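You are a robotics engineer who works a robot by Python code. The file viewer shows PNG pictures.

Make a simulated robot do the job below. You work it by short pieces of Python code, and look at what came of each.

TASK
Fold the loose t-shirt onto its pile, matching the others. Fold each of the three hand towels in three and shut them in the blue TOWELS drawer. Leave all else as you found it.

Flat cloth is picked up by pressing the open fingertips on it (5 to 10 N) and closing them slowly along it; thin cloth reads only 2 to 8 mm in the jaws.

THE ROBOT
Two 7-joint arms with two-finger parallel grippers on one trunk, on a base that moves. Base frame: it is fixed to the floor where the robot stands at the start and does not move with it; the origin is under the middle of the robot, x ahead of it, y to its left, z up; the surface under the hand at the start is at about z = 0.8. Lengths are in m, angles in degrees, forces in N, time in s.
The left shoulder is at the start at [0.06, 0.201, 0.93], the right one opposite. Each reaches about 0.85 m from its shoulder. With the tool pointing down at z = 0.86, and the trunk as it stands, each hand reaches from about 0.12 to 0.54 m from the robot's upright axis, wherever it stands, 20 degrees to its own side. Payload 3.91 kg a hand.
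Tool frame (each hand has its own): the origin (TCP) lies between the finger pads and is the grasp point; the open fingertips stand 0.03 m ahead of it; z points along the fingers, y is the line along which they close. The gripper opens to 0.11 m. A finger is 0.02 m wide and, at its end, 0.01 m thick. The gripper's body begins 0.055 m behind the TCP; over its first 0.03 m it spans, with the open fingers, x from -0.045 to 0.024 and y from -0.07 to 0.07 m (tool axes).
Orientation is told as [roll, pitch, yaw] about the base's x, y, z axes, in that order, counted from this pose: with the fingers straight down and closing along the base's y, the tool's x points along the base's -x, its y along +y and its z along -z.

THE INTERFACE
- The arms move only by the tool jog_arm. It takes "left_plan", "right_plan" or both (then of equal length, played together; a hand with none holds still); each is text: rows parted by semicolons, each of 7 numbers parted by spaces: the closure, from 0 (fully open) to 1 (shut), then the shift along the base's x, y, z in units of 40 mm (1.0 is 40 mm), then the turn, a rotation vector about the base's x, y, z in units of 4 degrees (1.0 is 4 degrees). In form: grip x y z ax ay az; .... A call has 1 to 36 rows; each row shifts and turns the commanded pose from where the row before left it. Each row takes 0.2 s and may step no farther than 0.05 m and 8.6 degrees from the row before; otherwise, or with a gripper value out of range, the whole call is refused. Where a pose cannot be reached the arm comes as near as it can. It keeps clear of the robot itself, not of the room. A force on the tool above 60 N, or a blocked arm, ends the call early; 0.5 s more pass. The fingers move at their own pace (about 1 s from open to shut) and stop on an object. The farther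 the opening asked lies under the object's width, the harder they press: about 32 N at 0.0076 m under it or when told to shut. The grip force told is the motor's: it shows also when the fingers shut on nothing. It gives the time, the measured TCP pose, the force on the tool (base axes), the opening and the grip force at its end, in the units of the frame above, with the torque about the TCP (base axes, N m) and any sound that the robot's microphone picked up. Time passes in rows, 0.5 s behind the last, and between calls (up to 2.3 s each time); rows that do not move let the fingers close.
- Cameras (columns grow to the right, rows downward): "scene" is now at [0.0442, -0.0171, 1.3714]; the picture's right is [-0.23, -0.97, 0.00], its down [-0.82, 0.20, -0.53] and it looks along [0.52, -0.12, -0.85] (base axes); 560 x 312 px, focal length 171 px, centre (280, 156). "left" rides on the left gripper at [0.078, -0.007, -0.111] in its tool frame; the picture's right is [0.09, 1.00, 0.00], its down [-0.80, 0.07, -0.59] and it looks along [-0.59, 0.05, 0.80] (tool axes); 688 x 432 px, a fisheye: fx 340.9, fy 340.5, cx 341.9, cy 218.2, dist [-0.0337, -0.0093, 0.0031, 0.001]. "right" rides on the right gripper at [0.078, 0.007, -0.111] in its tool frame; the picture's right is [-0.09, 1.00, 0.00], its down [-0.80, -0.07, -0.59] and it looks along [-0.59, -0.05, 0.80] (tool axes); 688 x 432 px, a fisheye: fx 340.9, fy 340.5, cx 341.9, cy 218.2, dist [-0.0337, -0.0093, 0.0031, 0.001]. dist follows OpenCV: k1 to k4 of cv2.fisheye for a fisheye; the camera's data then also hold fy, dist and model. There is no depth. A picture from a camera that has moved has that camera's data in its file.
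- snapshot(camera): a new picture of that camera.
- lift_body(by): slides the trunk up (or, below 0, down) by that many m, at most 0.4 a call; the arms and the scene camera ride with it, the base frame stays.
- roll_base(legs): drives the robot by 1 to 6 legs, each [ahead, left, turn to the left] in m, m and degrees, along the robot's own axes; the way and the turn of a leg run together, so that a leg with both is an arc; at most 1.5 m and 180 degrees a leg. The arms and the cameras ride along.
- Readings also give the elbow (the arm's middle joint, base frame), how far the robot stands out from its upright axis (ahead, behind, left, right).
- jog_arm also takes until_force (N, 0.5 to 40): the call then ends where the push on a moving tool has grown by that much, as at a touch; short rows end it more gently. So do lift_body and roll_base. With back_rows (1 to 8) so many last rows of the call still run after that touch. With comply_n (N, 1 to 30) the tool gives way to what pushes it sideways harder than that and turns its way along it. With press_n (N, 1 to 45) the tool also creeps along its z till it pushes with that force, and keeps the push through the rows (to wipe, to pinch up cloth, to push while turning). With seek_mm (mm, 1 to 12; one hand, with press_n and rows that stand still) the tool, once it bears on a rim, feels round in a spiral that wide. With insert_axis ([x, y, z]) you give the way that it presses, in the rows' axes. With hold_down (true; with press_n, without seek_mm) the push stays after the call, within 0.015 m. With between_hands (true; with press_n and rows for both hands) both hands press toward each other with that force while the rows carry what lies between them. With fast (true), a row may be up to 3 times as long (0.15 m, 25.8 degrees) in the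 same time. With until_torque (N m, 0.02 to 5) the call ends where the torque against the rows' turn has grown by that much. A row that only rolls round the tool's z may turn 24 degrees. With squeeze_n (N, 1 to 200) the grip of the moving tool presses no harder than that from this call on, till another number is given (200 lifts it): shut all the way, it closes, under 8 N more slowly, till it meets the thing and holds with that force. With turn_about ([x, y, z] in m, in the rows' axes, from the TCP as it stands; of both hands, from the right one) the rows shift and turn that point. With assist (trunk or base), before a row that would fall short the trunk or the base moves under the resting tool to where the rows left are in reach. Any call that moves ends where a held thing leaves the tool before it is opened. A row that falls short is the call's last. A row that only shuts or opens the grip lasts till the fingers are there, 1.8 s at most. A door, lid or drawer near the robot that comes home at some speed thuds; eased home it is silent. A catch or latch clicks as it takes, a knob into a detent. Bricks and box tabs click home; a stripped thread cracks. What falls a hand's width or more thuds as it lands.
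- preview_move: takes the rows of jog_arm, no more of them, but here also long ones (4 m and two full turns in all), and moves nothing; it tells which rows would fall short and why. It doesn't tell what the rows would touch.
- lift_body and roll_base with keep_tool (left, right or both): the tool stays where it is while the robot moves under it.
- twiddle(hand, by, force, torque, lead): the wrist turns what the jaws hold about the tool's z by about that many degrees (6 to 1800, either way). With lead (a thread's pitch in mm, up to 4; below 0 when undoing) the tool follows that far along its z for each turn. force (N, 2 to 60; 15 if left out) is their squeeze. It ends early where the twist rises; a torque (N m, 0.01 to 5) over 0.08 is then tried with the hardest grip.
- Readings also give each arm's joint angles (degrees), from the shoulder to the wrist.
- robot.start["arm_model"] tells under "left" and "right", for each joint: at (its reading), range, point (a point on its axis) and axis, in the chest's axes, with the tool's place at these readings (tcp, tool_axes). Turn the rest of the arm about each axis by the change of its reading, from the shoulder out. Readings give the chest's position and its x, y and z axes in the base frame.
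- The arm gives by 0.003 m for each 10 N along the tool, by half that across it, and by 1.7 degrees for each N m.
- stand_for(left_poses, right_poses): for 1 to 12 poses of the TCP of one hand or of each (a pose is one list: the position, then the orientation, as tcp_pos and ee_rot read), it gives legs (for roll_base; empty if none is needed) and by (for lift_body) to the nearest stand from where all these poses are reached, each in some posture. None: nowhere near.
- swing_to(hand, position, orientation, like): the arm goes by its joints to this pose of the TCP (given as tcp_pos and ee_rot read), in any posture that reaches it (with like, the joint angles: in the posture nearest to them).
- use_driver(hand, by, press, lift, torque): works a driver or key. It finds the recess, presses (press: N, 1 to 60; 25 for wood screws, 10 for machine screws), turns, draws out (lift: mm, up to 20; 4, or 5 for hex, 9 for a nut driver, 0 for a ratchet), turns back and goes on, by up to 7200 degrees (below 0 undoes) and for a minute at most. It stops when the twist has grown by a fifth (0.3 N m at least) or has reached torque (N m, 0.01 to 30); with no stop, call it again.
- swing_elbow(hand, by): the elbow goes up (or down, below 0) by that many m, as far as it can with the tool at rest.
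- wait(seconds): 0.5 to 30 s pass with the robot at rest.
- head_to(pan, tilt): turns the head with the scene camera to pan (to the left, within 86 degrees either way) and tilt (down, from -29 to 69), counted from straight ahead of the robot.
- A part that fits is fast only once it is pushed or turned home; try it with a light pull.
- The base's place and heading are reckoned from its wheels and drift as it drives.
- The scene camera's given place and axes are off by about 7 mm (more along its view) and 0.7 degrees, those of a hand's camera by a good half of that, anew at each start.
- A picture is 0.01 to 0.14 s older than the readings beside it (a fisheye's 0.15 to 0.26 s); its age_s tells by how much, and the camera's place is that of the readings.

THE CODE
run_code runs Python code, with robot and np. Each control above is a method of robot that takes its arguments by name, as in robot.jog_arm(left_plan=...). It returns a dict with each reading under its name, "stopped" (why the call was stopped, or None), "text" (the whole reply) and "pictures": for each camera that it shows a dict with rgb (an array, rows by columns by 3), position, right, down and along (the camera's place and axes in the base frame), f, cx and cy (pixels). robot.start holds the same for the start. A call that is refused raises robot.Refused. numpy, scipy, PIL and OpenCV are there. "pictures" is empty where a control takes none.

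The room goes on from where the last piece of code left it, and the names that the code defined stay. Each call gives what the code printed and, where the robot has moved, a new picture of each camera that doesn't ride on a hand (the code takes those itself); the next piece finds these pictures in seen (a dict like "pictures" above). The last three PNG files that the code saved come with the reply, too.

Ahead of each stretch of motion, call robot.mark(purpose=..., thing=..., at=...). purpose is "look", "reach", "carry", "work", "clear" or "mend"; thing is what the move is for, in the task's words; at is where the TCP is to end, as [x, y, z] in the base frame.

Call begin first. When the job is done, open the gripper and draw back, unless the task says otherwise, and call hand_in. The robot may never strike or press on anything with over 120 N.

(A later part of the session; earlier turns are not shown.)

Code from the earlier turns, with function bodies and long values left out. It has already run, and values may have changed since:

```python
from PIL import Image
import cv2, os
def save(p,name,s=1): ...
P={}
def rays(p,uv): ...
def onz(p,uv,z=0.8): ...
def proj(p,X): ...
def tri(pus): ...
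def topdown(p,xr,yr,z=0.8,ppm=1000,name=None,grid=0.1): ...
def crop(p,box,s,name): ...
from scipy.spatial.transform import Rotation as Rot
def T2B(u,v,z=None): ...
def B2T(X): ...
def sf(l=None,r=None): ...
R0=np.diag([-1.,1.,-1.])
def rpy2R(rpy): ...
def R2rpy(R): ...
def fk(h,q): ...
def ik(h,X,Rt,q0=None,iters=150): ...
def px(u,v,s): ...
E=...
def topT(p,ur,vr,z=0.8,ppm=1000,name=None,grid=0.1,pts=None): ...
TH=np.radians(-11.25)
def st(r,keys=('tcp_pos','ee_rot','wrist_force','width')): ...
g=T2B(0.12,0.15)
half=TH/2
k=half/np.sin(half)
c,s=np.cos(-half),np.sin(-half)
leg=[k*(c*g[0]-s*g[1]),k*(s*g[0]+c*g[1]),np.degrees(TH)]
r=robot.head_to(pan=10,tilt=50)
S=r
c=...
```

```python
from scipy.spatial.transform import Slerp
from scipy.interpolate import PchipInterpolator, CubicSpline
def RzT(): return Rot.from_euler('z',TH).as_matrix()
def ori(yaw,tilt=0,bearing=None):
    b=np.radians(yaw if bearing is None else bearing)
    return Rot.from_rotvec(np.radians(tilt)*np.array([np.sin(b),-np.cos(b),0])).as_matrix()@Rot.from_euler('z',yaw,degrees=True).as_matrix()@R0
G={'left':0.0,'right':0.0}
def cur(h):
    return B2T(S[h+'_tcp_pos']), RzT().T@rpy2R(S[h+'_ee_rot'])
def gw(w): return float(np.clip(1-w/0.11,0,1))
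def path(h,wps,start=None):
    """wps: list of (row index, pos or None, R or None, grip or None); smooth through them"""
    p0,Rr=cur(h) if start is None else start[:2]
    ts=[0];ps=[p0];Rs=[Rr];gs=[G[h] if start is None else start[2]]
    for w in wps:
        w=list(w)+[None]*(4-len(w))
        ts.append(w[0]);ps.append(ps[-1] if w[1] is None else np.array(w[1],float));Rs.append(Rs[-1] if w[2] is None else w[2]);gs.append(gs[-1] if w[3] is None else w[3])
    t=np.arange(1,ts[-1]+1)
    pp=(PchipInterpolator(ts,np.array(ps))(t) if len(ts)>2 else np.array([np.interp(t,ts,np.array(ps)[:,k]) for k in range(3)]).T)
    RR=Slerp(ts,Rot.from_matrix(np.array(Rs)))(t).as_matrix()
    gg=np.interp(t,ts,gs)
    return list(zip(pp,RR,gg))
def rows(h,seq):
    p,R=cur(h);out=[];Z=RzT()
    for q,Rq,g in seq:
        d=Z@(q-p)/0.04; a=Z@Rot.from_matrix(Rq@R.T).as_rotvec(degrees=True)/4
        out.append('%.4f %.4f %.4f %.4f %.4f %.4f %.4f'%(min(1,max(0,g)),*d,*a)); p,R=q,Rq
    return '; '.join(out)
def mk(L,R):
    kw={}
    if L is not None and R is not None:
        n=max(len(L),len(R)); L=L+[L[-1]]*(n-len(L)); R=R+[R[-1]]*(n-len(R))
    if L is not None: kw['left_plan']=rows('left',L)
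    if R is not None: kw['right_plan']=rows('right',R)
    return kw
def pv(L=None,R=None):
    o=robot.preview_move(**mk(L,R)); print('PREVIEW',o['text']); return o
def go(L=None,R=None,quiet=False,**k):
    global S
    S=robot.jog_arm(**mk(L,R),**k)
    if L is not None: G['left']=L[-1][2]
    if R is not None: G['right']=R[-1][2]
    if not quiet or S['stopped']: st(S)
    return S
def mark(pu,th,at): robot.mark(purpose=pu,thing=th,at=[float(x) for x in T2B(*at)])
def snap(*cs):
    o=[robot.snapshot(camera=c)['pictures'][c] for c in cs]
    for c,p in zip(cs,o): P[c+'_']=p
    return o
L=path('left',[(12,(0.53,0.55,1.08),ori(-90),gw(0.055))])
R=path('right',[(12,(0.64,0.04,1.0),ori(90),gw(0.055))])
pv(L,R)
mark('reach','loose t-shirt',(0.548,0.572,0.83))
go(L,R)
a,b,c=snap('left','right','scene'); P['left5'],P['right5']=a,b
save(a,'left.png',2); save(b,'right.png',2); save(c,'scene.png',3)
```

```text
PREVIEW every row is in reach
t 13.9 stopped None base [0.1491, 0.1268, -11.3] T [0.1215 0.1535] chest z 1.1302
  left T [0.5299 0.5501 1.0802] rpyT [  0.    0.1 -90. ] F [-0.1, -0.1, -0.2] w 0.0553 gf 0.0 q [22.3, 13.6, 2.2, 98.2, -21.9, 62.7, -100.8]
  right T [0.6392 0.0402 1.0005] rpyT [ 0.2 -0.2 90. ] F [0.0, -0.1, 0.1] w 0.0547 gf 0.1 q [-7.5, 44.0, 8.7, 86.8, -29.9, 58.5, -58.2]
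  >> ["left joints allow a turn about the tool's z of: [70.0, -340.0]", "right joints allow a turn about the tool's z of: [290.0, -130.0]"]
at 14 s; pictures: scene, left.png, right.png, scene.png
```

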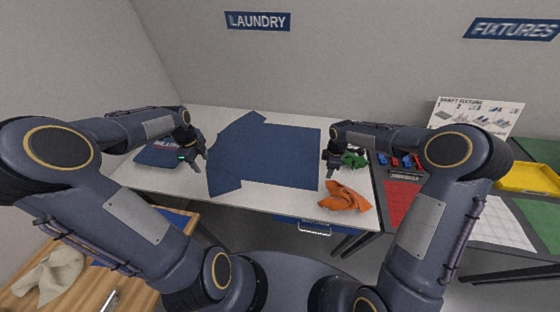

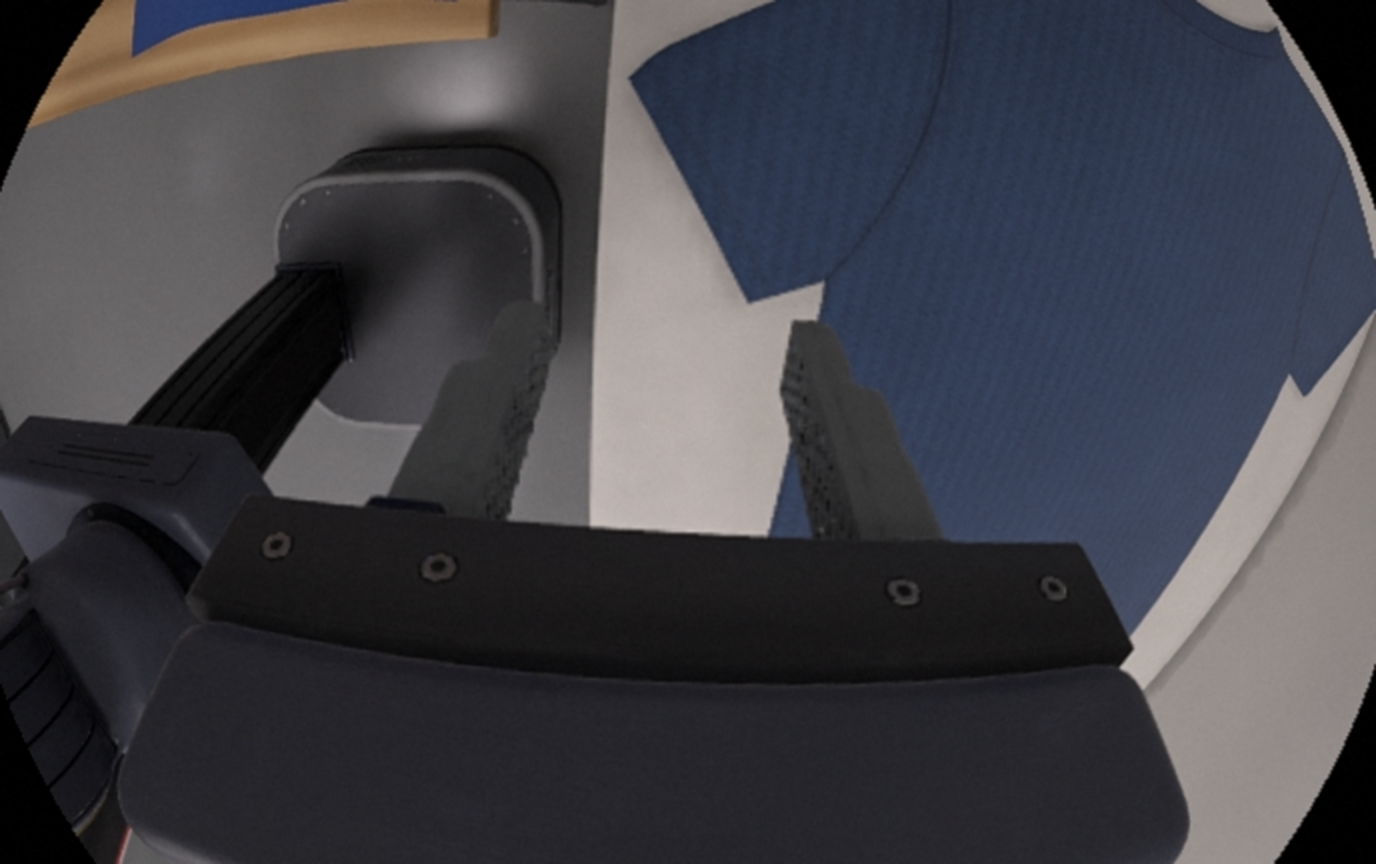

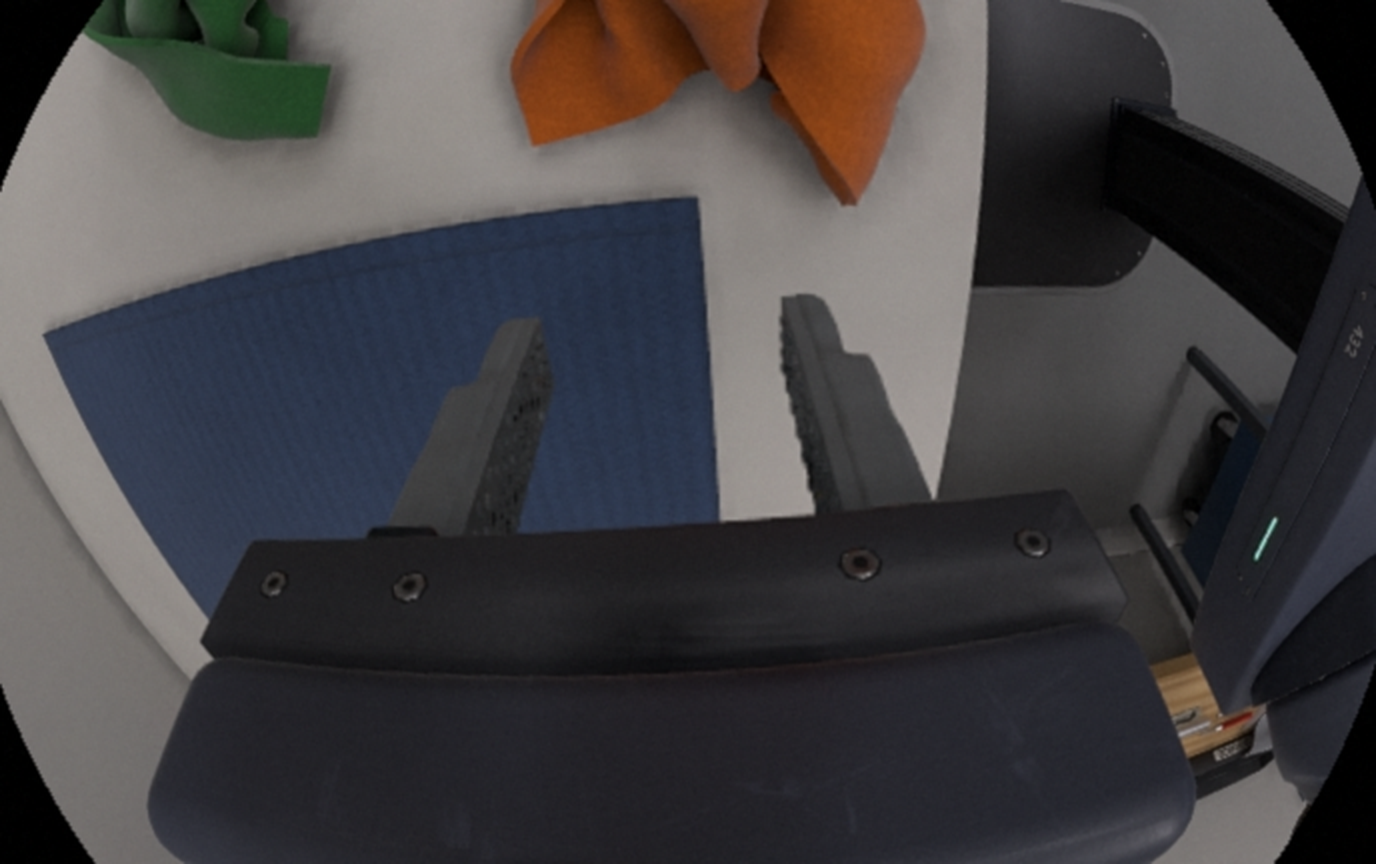

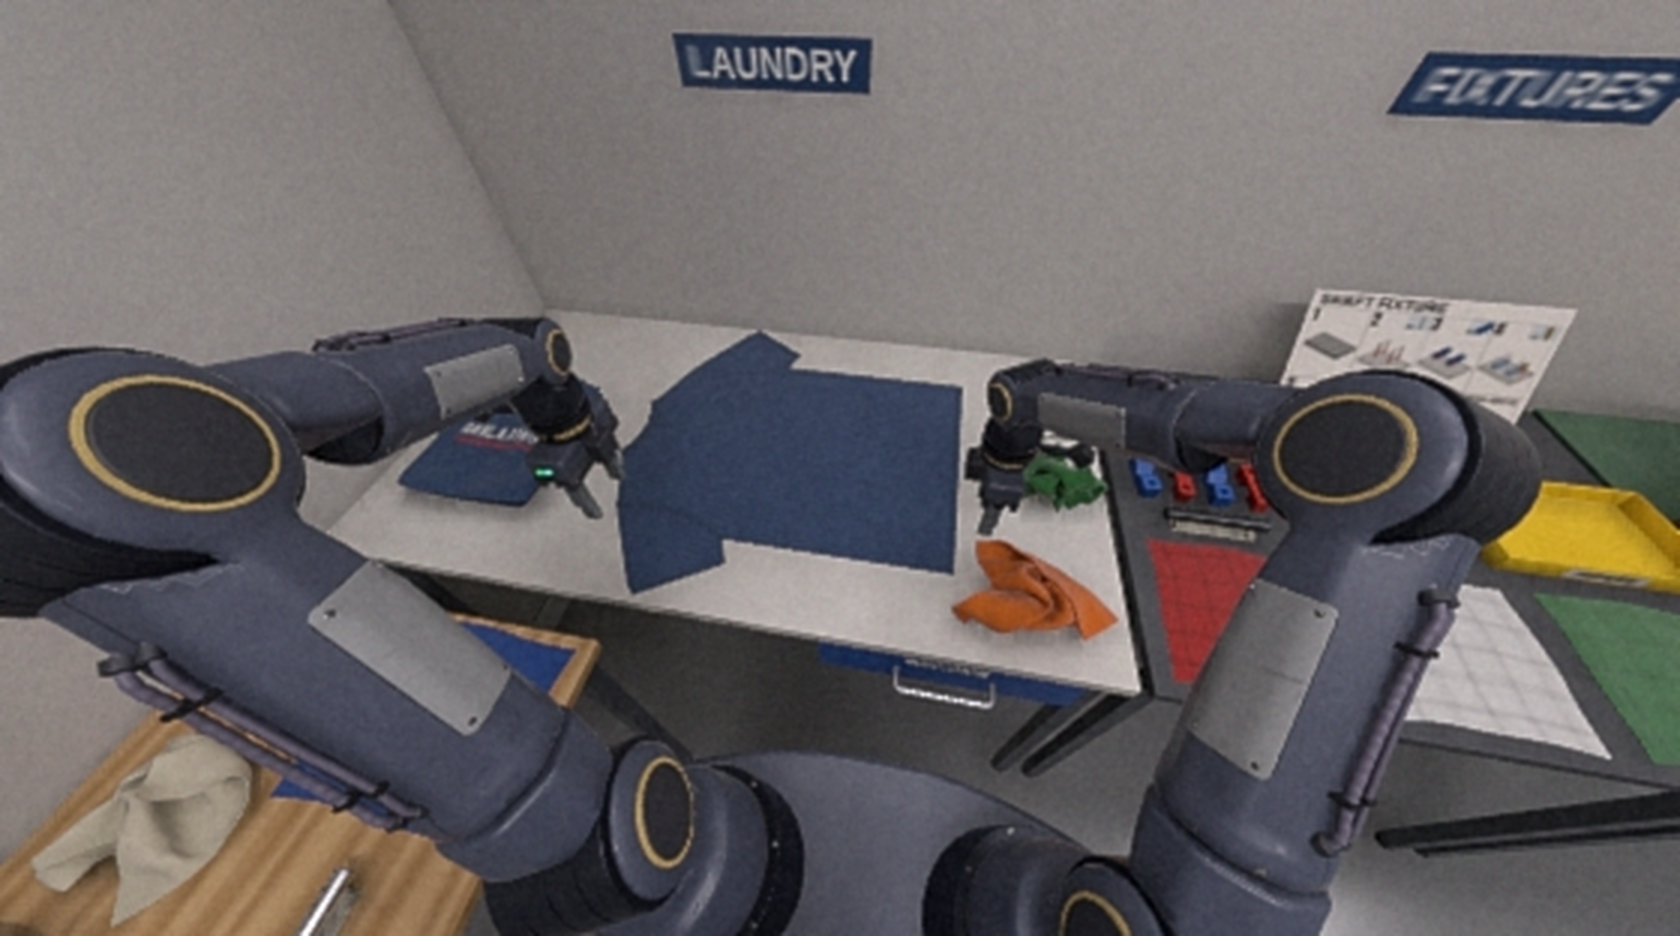

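```python
RB=B2T(S['robot x, y, heading'][:2]); print(RB)
def rel(X): return B2T(X)-np.r_[RB,0]
def bright(p,g=0.5):
    q=dict(p); q['rgb']=(255*(p['rgb']/255.)**g).astype(np.uint8); return q
crop(bright(P['left5']),(0,40,320,432),3,'c1.png'); crop(bright(P['right5']),(470,0,688,432),3,'c2.png')
for nm,a in dict(mast_fl=[(P['left5'],px(338,268,2)),(P['right5'],px(1106,203,2))],mast_fr=[(P['left5'],px(350,358,2)),(P['right5'],px(1117,102,2))]).items():
    X,res=tri(a);print(nm,rel(X),np.round(res,3))
for z in (0.0,0.1,0.2,0.25,0.3):
    print(z,'bottom outline',rel(onz(P['left5'],[px(*a,2) for a in [(400,147),(500,147),(545,170),(562,220),(562,300)]],z))[:,:2].round(3).tolist())
    print(z,'top outline',rel(onz(P['left5'],[px(*a,2) for a in [(276,240),(290,192),(400,172),(515,190),(543,260),(400,430)]],z))[:,:2].round(3).tolist())
topT(bright(P['left5']),(-0.3,0.6),(-0.3,0.7),z=0.25,ppm=900,name='td.png')
```

```text
[0.1215 0.1535]
mast_fl [-0.1188  0.0741  0.2426] [0.01 0.01]
mast_fr [-0.1166 -0.0905  0.2516] [0.012 0.012]
0.0 bottom outline [[-0.103, 0.217], [0.094, 0.212], [0.178, 0.169], [0.211, 0.073], [0.213, -0.092]]
0.0 top outline [[-0.416, 0.035], [-0.363, 0.139], [-0.105, 0.167], [0.122, 0.129], [0.176, -0.01], [-0.177, -0.438]]
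0.1 bottom outline [[-0.061, 0.238], [0.12, 0.234], [0.197, 0.195], [0.227, 0.106], [0.229, -0.045]]
0.1 top outline [[-0.347, 0.071], [-0.298, 0.167], [-0.063, 0.193], [0.146, 0.158], [0.195, 0.031], [-0.129, -0.361]]
0.2 bottom outline [[-0.018, 0.26], [0.146, 0.256], [0.215, 0.22], [0.243, 0.14], [0.244, 0.003]]
0.2 top outline [[-0.278, 0.108], [-0.234, 0.195], [-0.02, 0.218], [0.169, 0.187], [0.214, 0.072], [-0.08, -0.285]]
0.25 bottom outline [[0.003, 0.271], [0.159, 0.267], [0.225, 0.233], [0.251, 0.157], [0.252, 0.027]]
0.25 top outline [[-0.244, 0.127], [-0.202, 0.209], [0.001, 0.231], [0.181, 0.202], [0.223, 0.092], [-0.056, -0.246]]
0.3 bottom outline [[0.024, 0.282], [0.171, 0.278], [0.234, 0.246], [0.259, 0.174], [0.26, 0.05]]
0.3 top outline [[-0.21, 0.145], [-0.17, 0.223], [0.022, 0.244], [0.193, 0.216], [0.232, 0.112], [-0.032, -0.208]]
at 14 s; pictures: c1.png, c2.png, td.png
```

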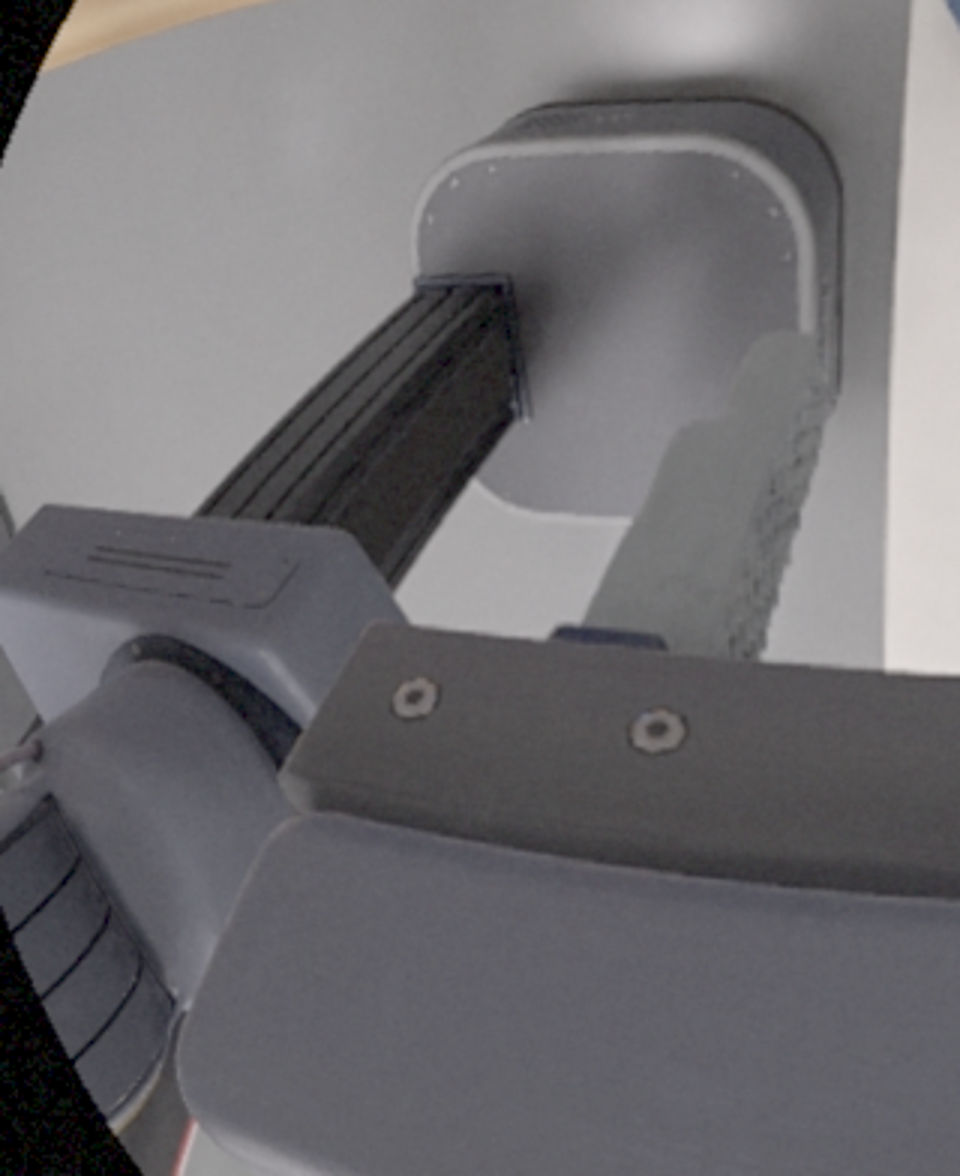

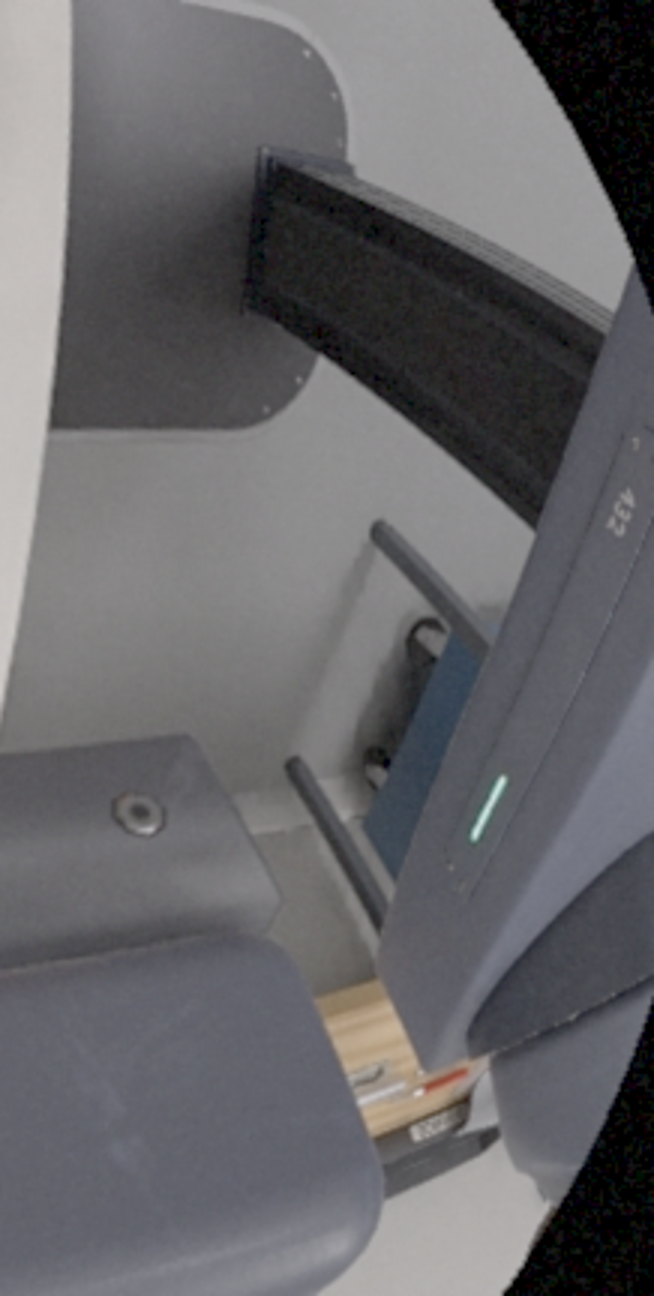

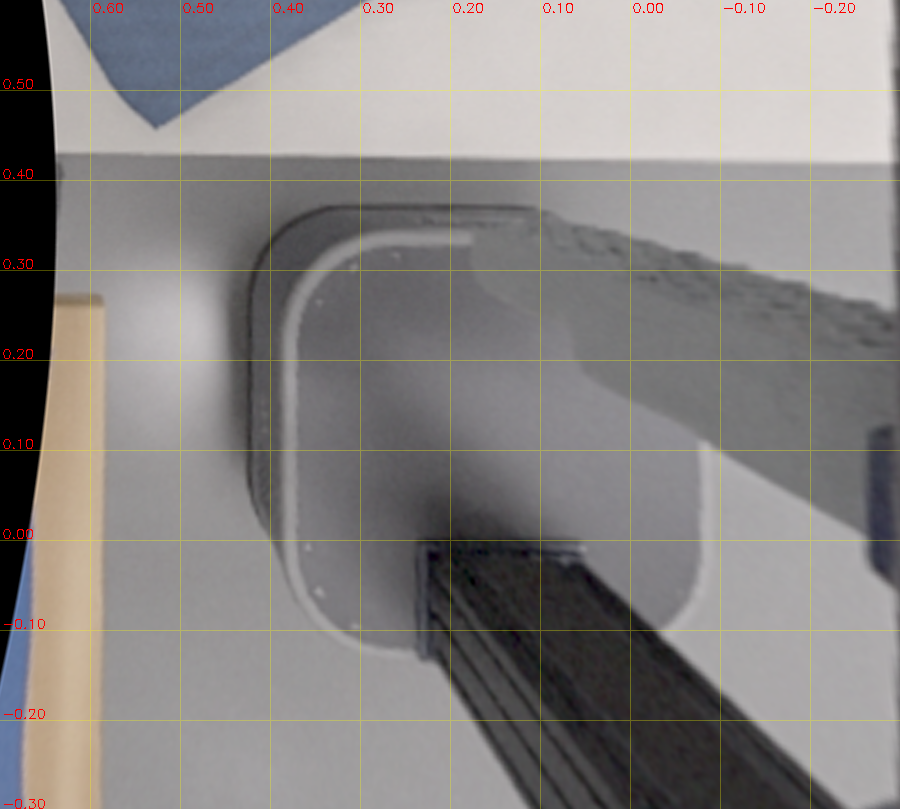

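```python
for nm,a in dict(bot=[(P['left5'],[345/3-.33,40+530/3-.33]),(P['right5'],[470+378/3-.33,985/3-.33])],top=[(P['left5'],[262/3-.33,40+652/3-.33]),(P['right5'],[470+425/3-.33,1070/3-.33])]).items():
    X,res=tri(a);print(nm,rel(X),np.round(res,3))
for z in (0.8,0.83,0.86,0.89):
    print(z,'L',rel(onz(P['left5'],[[45/3,40+505/3],[345/3,40+530/3],[410/3,40+622/3]],z))[:,:2].round(3).tolist(),'R',rel(onz(P['right5'],[[470+635/3,270/3],[470+540/3,530/3],[470+440/3,770/3],[470+378/3,960/3]],z))[:,:2].round(3).tolist())
print(B2T(onz(P['left5'],[px(*a,2) for a in [(629,77),(750,303),(825,281),(1277,28),(1289,375),(1306,397),(1376,300)]],0.802)))
print(B2T(onz(P['right5'],[px(*a,2) for a in [(697,197),(44,335),(718,500)]],0.802)))
print('edge',B2T(onz(P['left5'],[px(615,20,2),px(590,500,2)],0.8)),B2T(onz(P['right5'],[px(987,20,2),px(938,490,2)],0.8)))
print('bench corner',[rel(tri([(P['left5'],px(490,27,2)),(P['scene_'],px(598,641,3)),(P['left'],px(1253,380,2))])[0])+np.r_[RB,0]])
```

```text
bot [0.1277 0.2346 0.893 ] [0.003 0.003]
top [0.1247 0.2284 0.9612] [0.008 0.008]
0.8 L [[-0.303, 0.151], [0.038, 0.156], [0.065, 0.09]] R [[0.022, -0.145], [0.054, 0.004], [0.055, 0.169], [-0.004, 0.372]]
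0.83 L [[-0.249, 0.175], [0.066, 0.181], [0.09, 0.119]] R [[0.069, -0.149], [0.098, -0.015], [0.099, 0.134], [0.045, 0.317]]
0.86 L [[-0.195, 0.2], [0.093, 0.205], [0.116, 0.149]] R [[0.116, -0.154], [0.142, -0.033], [0.143, 0.1], [0.095, 0.263]]
0.89 L [[-0.141, 0.225], [0.121, 0.229], [0.142, 0.178]] R [[0.163, -0.158], [0.186, -0.052], [0.187, 0.065], [0.144, 0.209]]
[[0.4959 0.5865 0.802 ]
 [0.5802 0.45   0.802 ]
 [0.6253 0.4706 0.802 ]
 [0.9488 0.7513 0.802 ]
 [1.1171 0.4654 0.802 ]
 [1.1706 0.4466 0.802 ]
 [1.2355 0.5761 0.802 ]]
[[0.6337 0.0534 0.802 ]
 [1.1299 0.0503 0.802 ]
 [0.6356 0.2418 0.802 ]]
edge [[0.4857 0.6202 0.8   ]
 [0.4806 0.2734 0.8   ]] [[ 0.4905 -0.0347  0.8   ]
 [ 0.4931  0.2509  0.8   ]]
bench corner [array([0.4127, 0.6101, 0.7869])]
at 14 s; pictures: none, as the robot has not moved
```

```python
def base_T():
    b=S['robot x, y, heading']; t=B2T(b[:2]); return np.array([t[0],t[1],b[2]-np.degrees(TH)])
def leg_to(frm,to):
    d=np.array(to[:2])-frm[:2]; a=np.radians(frm[2]); dt=np.radians(to[2]-frm[2]); half=dt/2
    k=1 if abs(half)<1e-6 else half/np.sin(half)
    c,s=np.cos(-a-half),np.sin(-a-half)
    return [float(k*(c*d[0]-s*d[1])),float(k*(s*d[0]+c*d[1])),float(np.degrees(dt))]
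def drive(*tos,**k):
    global S
    f=base_T();legs=[]
    for t in tos: legs.append(leg_to(f,t)); f=np.array(t,float)
    S=robot.roll_base(legs=legs,**k); st(S); return S
def shoulder(h,b,cz=1.13):
    a=np.radians(b[2]);y=0.2015*(1 if h=='left' else -1)
    return np.array([b[0]+0.06*np.cos(a)-y*np.sin(a),b[1]+0.06*np.sin(a)+y*np.cos(a),cz])
def wristd(h,b,p,R,cz=1.13): return np.linalg.norm(np.array(p)-0.205*R[:,2]-shoulder(h,b,cz))
b=(0.26,0.30,0)
print(wristd('left',b,(0.548,0.575,0.83),ori(-90)),wristd('left',b,(0.93,0.575,0.84),ori(-90)),wristd('right',b,(0.82,0.075,0.84),ori(90,20,180)))
drive(b,keep_tool='both')
L=path('left',[(7,(0.548,0.573,0.90),ori(-90))])
R=path('right',[(7,(0.668,0.076,0.90),ori(90))])
pv(L,R); go(L,R)
a,b_,c=snap('left','right','scene'); P['left6'],P['right6']=a,b_
def ann(p,pts,name,s=2):
    im=cv2.resize(p['rgb'],None,fx=s,fy=s,interpolation=cv2.INTER_CUBIC)
    for q in pts:
        uv=proj(p,T2B(*q))[0]; cv2.circle(im,(int((uv[0]+.5)*s),int((uv[1]+.5)*s)),5,(255,0,255),2)
    Image.fromarray(im).save(name)
ann(a,[(0.5205,0.573,0.8),(0.5755,0.573,0.8)],'left.png'); ann(b_,[(0.6405,0.076,0.8),(0.6955,0.076,0.8)],'right.png')
```

```text
0.25770380284349703 0.6202638551455341 0.5788453392490238
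t 18.6 stopped None base [0.3169, 0.2506, -11.7] T [0.2619 0.3076] chest z 1.1302
  left T [0.5336 0.5535 1.0809] rpyT [  0.    0.2 -90.2] F [0.6, 0.6, -0.1] w 0.0553 gf 0.1 q [10.7, -9.0, 12.0, 132.2, -21.6, 58.9, -77.0]
  right T [0.6413 0.0444 1.0001] rpyT [ 0.2 -0.3 89.8] F [-0.2, 0.1, 0.1] w 0.0547 gf 0.0 q [9.9, 19.0, 5.3, 118.2, -30.8, 45.6, -72.8]
PREVIEW every row is in reach
t 20.7 stopped None base [0.3168, 0.2506, -11.7] T [0.2618 0.3076] chest z 1.1302
  left T [0.5473 0.5726 0.8999] rpyT [  0.    0.1 -90.2] F [-0.2, 0.1, -0.2] w 0.0553 gf 0.2 q [11.5, 27.2, -6.9, 138.3, -63.0, 18.0, -46.3]
  right T [0.6673 0.0764 0.9   ] rpyT [-0.2  0.2 90. ] F [-0.1, 0.1, 0.1] w 0.0547 gf 0.1 q [4.5, 38.1, -1.2, 115.8, -41.1, 30.3, -59.1]
  >> ["left joints allow a turn about the tool's z of: [130.0, -350.0]", "right joints allow a turn about the tool's z of: [320.0, -130.0]"]
at 21 s; pictures: scene, left.png, right.png
```

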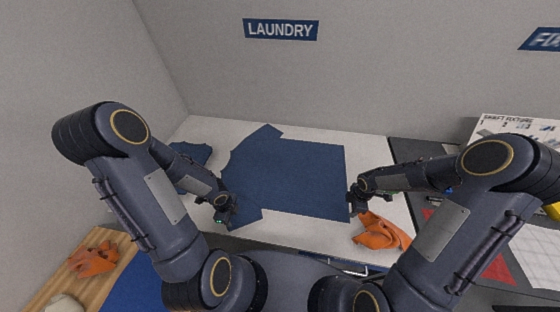

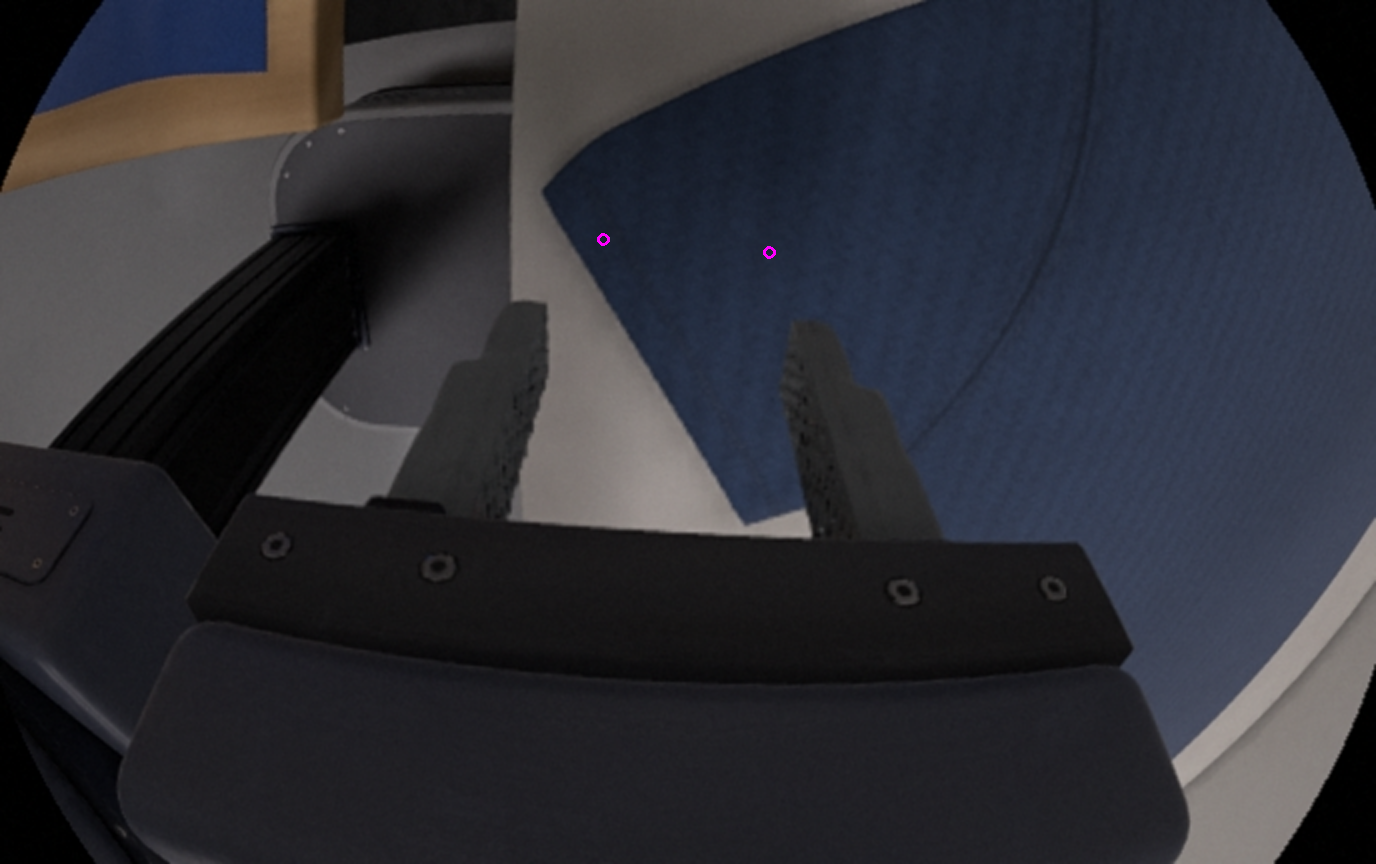

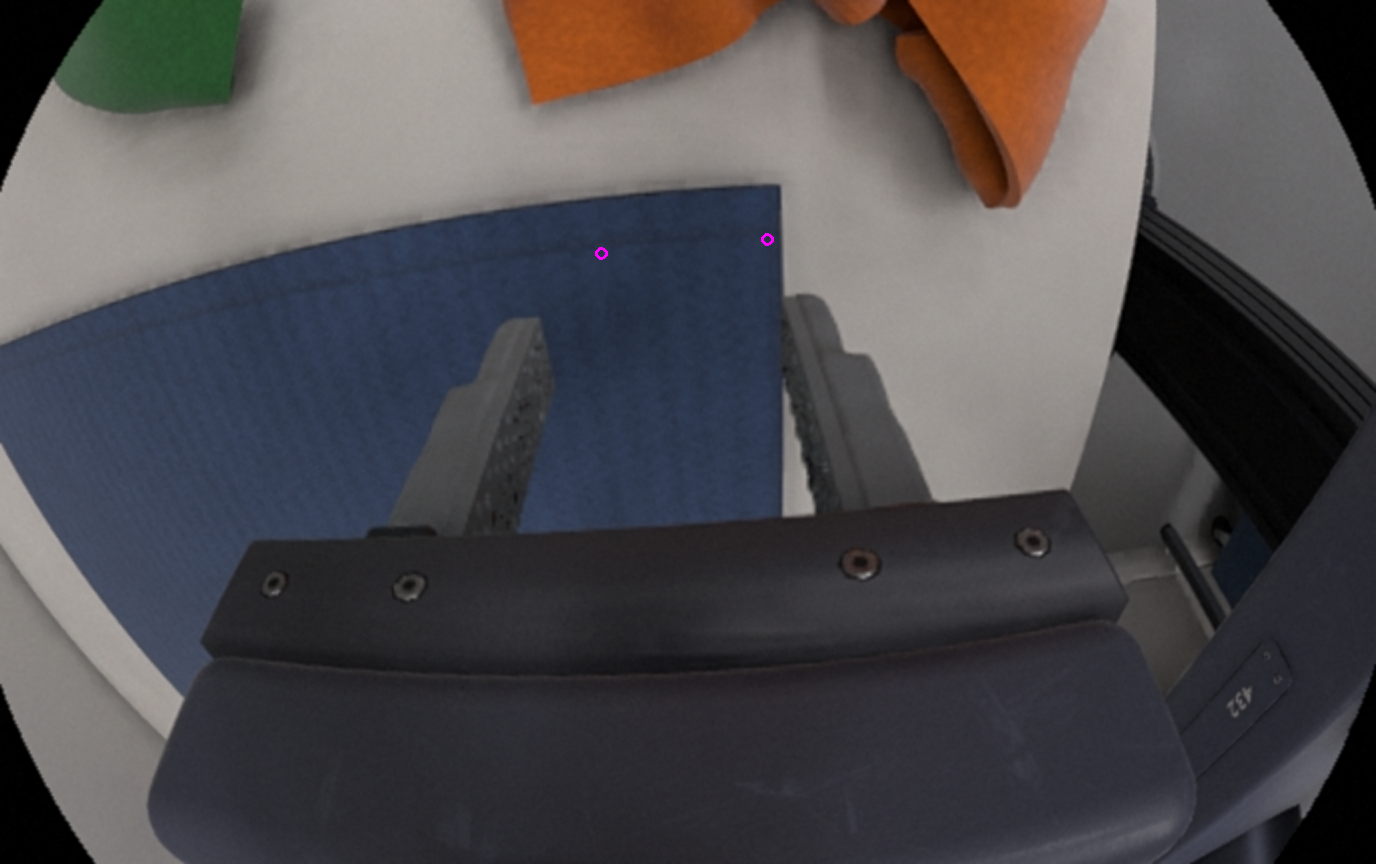

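```python
print(B2T(onz(P['right6'],[px(780,185,2)],0.802)),B2T(onz(P['left6'],[px(542,189,2),px(746,524,2)],0.802)))
print(tri([(P['right6'],px(780,185,2)),(P['right5'],px(697,197,2))]))
L=path('left',[(5,(0.549,0.579,0.842),ori(-90))])
R=path('right',[(5,(0.677,0.077,0.842),ori(90))])
pv(L,R); go(L,R)
def hold(h,n,g=None):
    p,R=cur(h); return [(p,R,G[h] if g is None else g)]*n
go(hold('left',6),hold('right',6),press_n=7)
a,b_=snap('left','right'); save(a,'left.png',1.5); save(b_,'right.png',1.5)
```

```text
[[0.6358 0.0568 0.802 ]] [[0.5005 0.5903 0.802 ]
 [0.584  0.4527 0.802 ]]
(array([ 0.6333, -0.0632,  0.7794]), [np.float64(0.0014920061909986545), np.float64(0.001492006190998703)])
PREVIEW every row is in reach
t 22.9 stopped None base [0.3168, 0.2506, -11.7] T [0.2618 0.3076] chest z 1.1296
  left T [0.5496 0.5799 0.8414] rpyT [  0.1  -0.2 -89.8] F [-0.3, -0.1, 0.4] w 0.0553 gf 0.1 q [-15.3, 52.0, -44.3, 135.0, -77.9, -14.6, -25.3]
  right T [0.677  0.0765 0.842 ] rpyT [ 0.2 -0.2 90. ] F [0.1, 0.0, 0.2] w 0.0547 gf 0.0 q [4.8, 48.3, -4.5, 111.7, -44.4, 23.7, -56.6]
  >> ["left joints allow a turn about the tool's z of: [160.0, -360.0]", "right joints allow a turn about the tool's z of: [320.0, -130.0]"]
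t 24.6 stopped None base [0.3168, 0.2506, -11.7] T [0.2618 0.3076] chest z 1.1299
  left T [0.5494 0.5797 0.8324] rpyT [  0.1  -0.2 -89.8] F [1.3, 0.4, 8.6] w 0.0551 gf 0.0 q [-15.5, 55.2, -45.0, 134.4, -73.4, -16.9, -28.7]
  right T [0.6766 0.0764 0.8323] rpyT [ 0.  -0.2 90. ] F [-0.4, 0.6, 7.4] w 0.0547 gf 0.0 q [4.5, 50.0, -5.6, 111.3, -45.2, 22.0, -55.8]
  >> ["left joints allow a turn about the tool's z of: [160.0, -360.0]", "right joints allow a turn about the tool's z of: [320.0, -130.0]"]
at 25 s; pictures: scene, left.png, right.png
```

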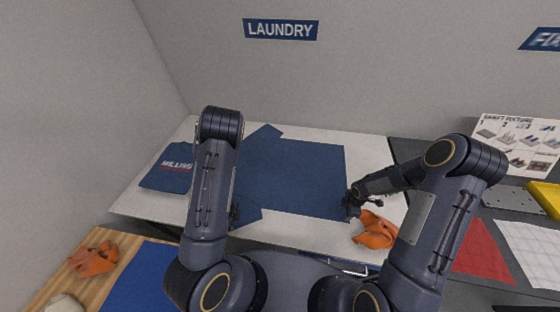

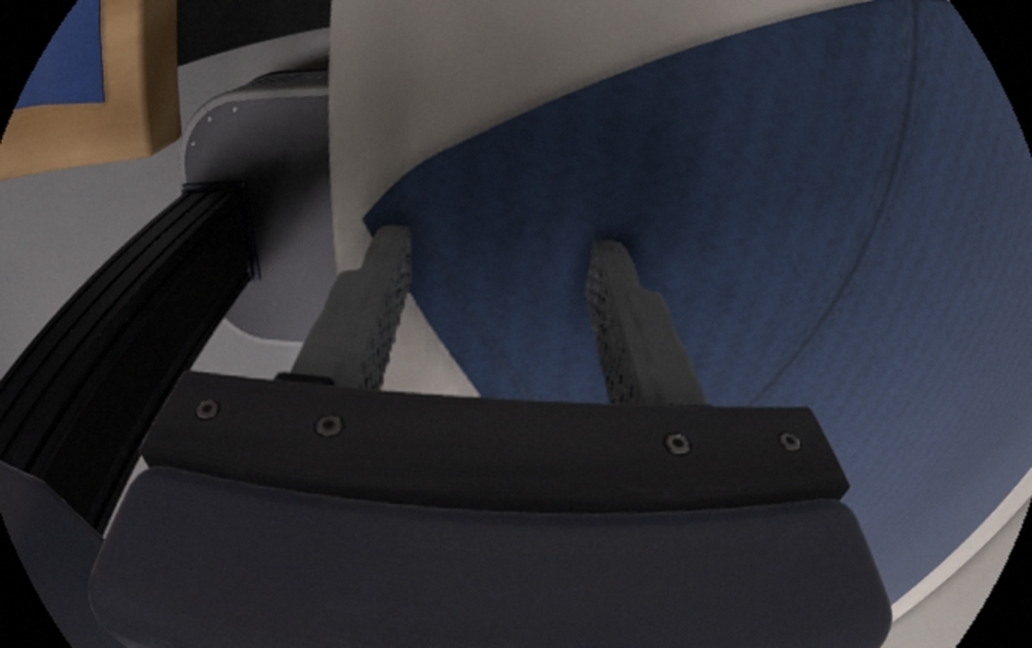

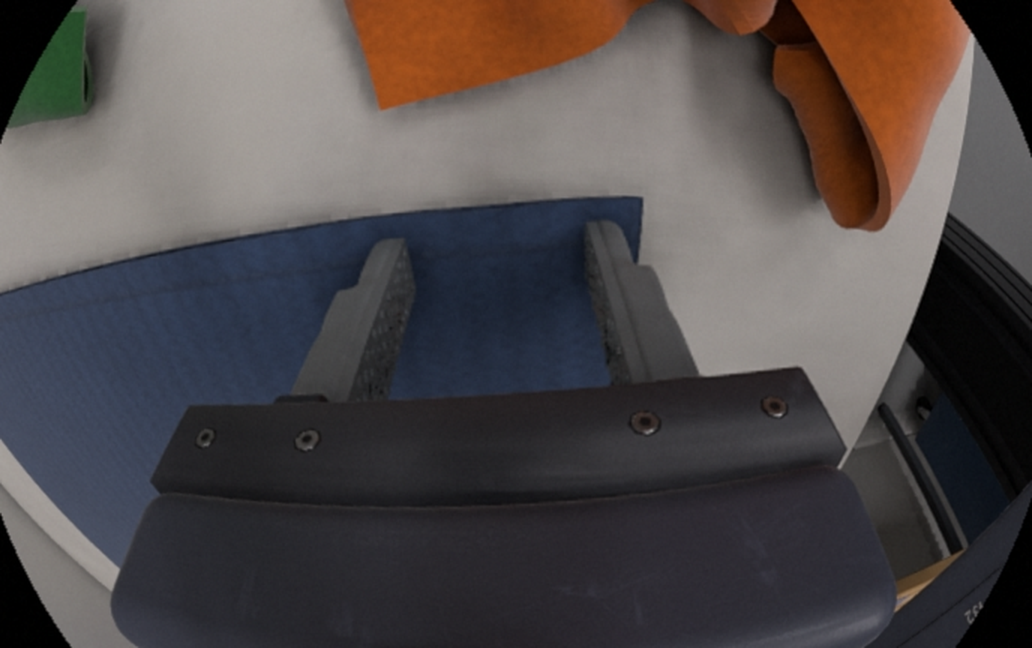

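```python
def pinch_seq(h,shift,n=8,tail=3):
    p,R=cur(h); g0=G[h]; out=[]; shift=np.array(list(shift)+[0]*(3-len(shift)),float)
    for i in range(1,n+tail+1):
        g=g0+(1-g0)*min(1,i/n); s=min(1,max(0,(i-1)/n))
        out.append((p+shift*s,R,g))
    return out
mark('work','loose t-shirt',(0.575,0.58,0.832))
go(pinch_seq('left',(0.025,0)),pinch_seq('right',(0.025,0)),press_n=7)
a,b_=snap('left','right'); save(a,'left.png',1.5); save(b_,'right.png',1.5)
```

```text
t 28.4 stopped None base [0.3168, 0.2506, -11.7] T [0.2618 0.3076] chest z 1.1296
  left T [0.5743 0.5799 0.8325] rpyT [  0.1  -0.1 -89.8] F [0.2, 0.9, 5.9] w 0.0034 gf 31.8 q [-10.8, 51.0, -37.7, 130.1, -91.4, -9.0, -11.5]
  right T [0.7015 0.0766 0.8324] rpyT [ 0.2  0.1 90. ] F [-1.7, 0.3, 7.4] w 0.0074 gf 2.9 q [6.1, 51.5, -2.8, 106.0, -43.3, 26.4, -58.4]
  >> ["left joints allow a turn about the tool's z of: [230.0, -360.0]", "right joints allow a turn about the tool's z of: [320.0, -130.0]"]
at 28 s; pictures: scene, left.png, right.png
```

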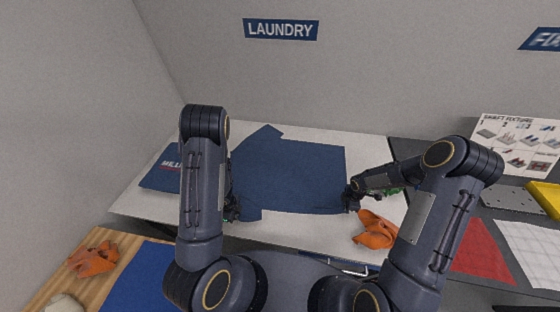

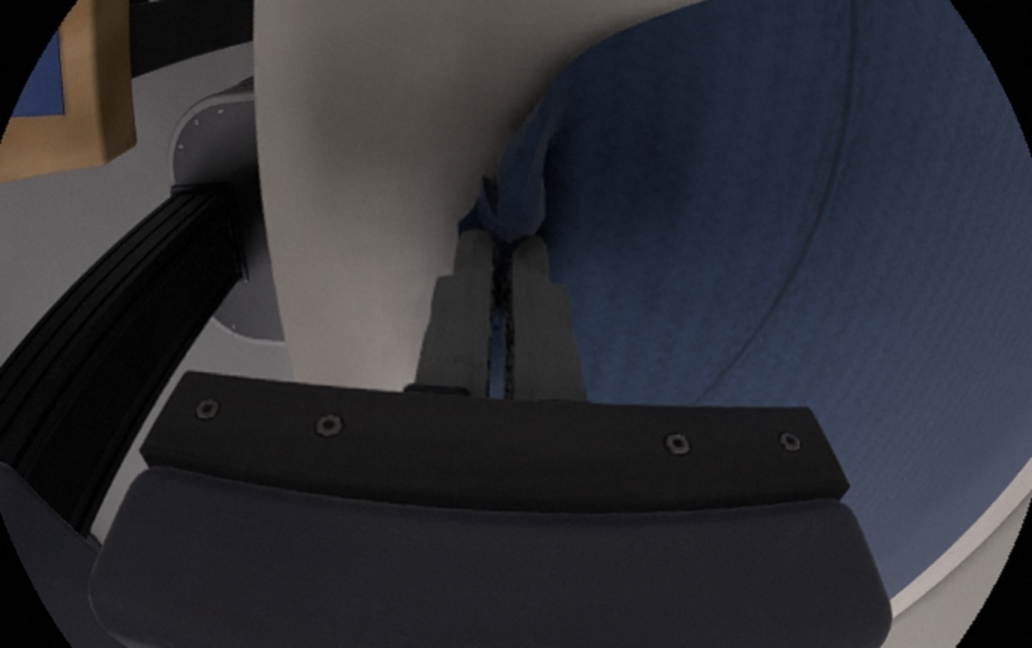

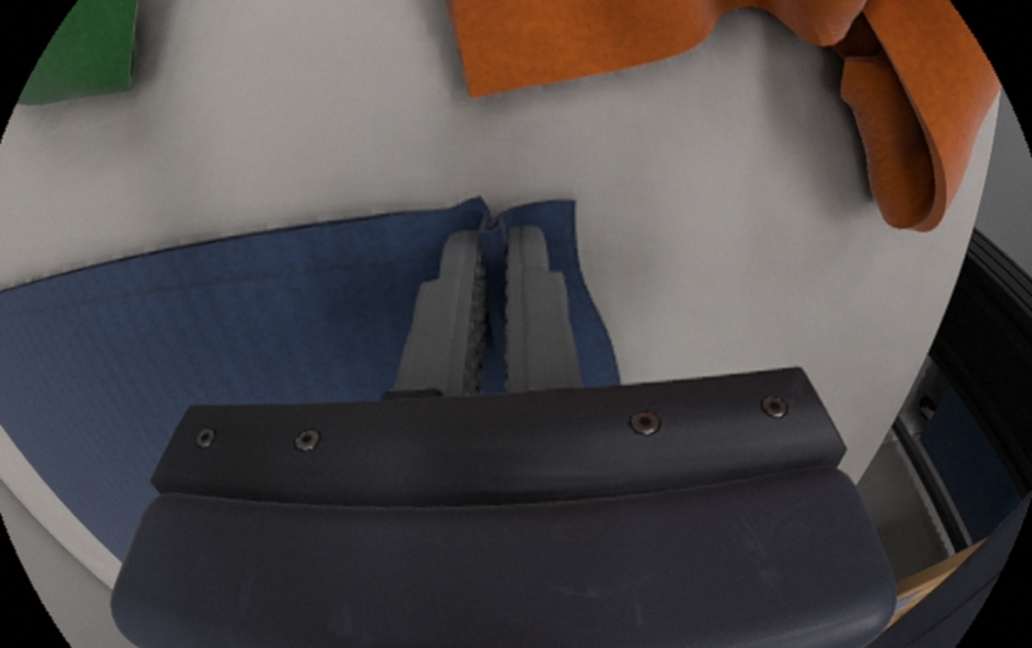

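```python
o=robot.snapshot(camera='right'); print(o['text']); print(o.keys())
crop(bright(o['pictures']['right'],0.6),(260,100,420,220),6,'c1.png')
o=robot.snapshot(camera='left'); crop(bright(o['pictures']['left'],0.6),(260,40,420,220),5,'c2.png')
```

```text
taken
dict_keys(['stopped', 'text', 'taken', 'pictures'])
at 28 s; pictures: c1.png, c2.png
```

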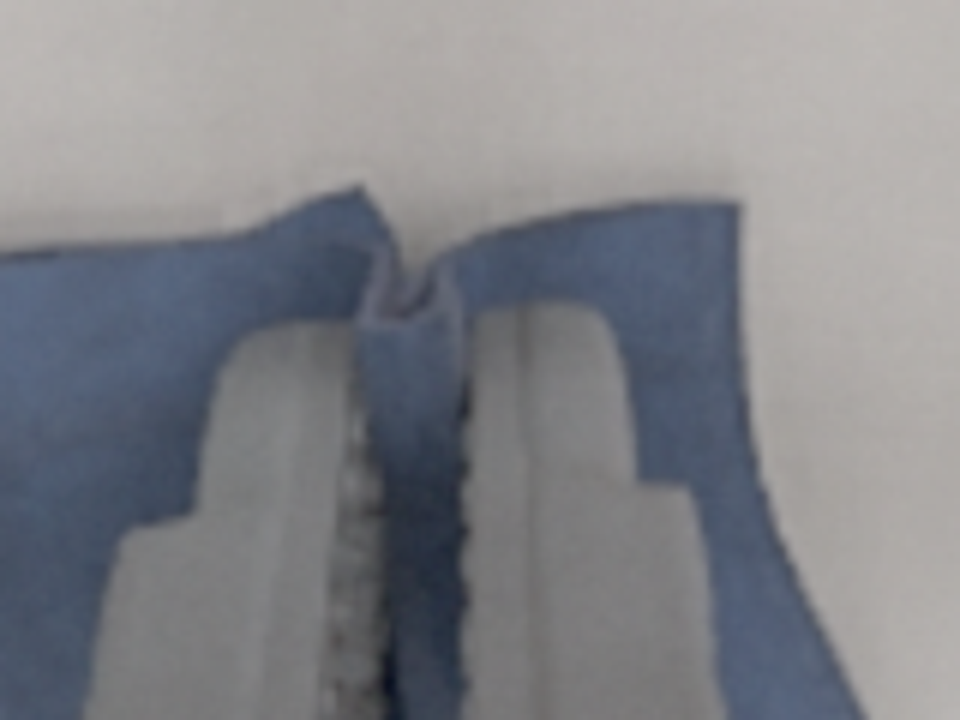

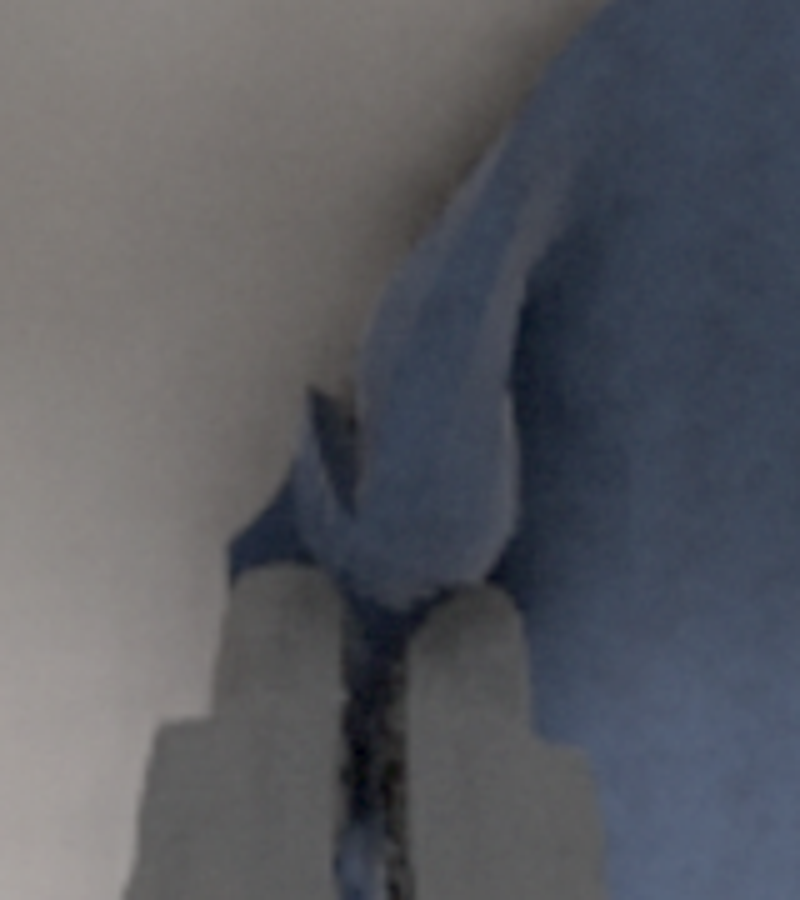

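```python
def tip2tcp(t,R): return np.array(t,float)-0.03*R[:,2]
def tipnow(h):
    p,R=cur(h); return p+0.03*R[:,2]
def tpath(h,wps):
    p,R=cur(h); s=path(h,wps,start=(p+0.03*R[:,2],R,G[h]))
    return [(tip2tcp(q,Rq),Rq,g) for q,Rq,g in s]
L=tpath('left',[(2,None),(7,(0.625,0.58,0.89),ori(-90,5,180)),(13,(0.745,0.58,0.955),ori(-90,15,180))])
R=tpath('right',[(2,None),(7,(0.715,0.074,0.83),ori(90,5,180)),(13,(0.755,0.074,0.856),ori(90,20,180))])
pv(L,R)
mark('work','loose t-shirt',(0.75,0.58,0.985))
go(L,R)
a,b_,c=snap('left','right','scene'); save(bright(a,.7),'left.png',1.5); save(bright(b_,.7),'right.png',1.5); crop(bright(c,.7),(150,100,420,260),5,'scene.png')
```

```text
PREVIEW every row is in reach
t 32.0 stopped None base [0.3168, 0.2506, -11.7] T [0.2618 0.3076] chest z 1.13
  left T [0.7535 0.58   0.9818] rpyT [-15.1   0.  -90. ] F [0.1, 0.0, -0.1] w 0.0034 gf 32.1 q [-31.2, 65.1, -72.3, 82.6, -143.0, -75.9, 54.7]
  right T [0.7661 0.0737 0.8818] rpyT [20.  -0.3 90. ] F [0.2, 0.5, 0.1] w 0.0034 gf 29.5 q [9.5, 59.1, 7.6, 74.8, -28.8, 69.0, -75.3]
  >> ["left joints allow a turn about the tool's z of: [240.0, -130.0]", "right joints allow a turn about the tool's z of: [300.0, -110.0]"]
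at 32 s; pictures: scene, left.png, right.png, scene.png
```

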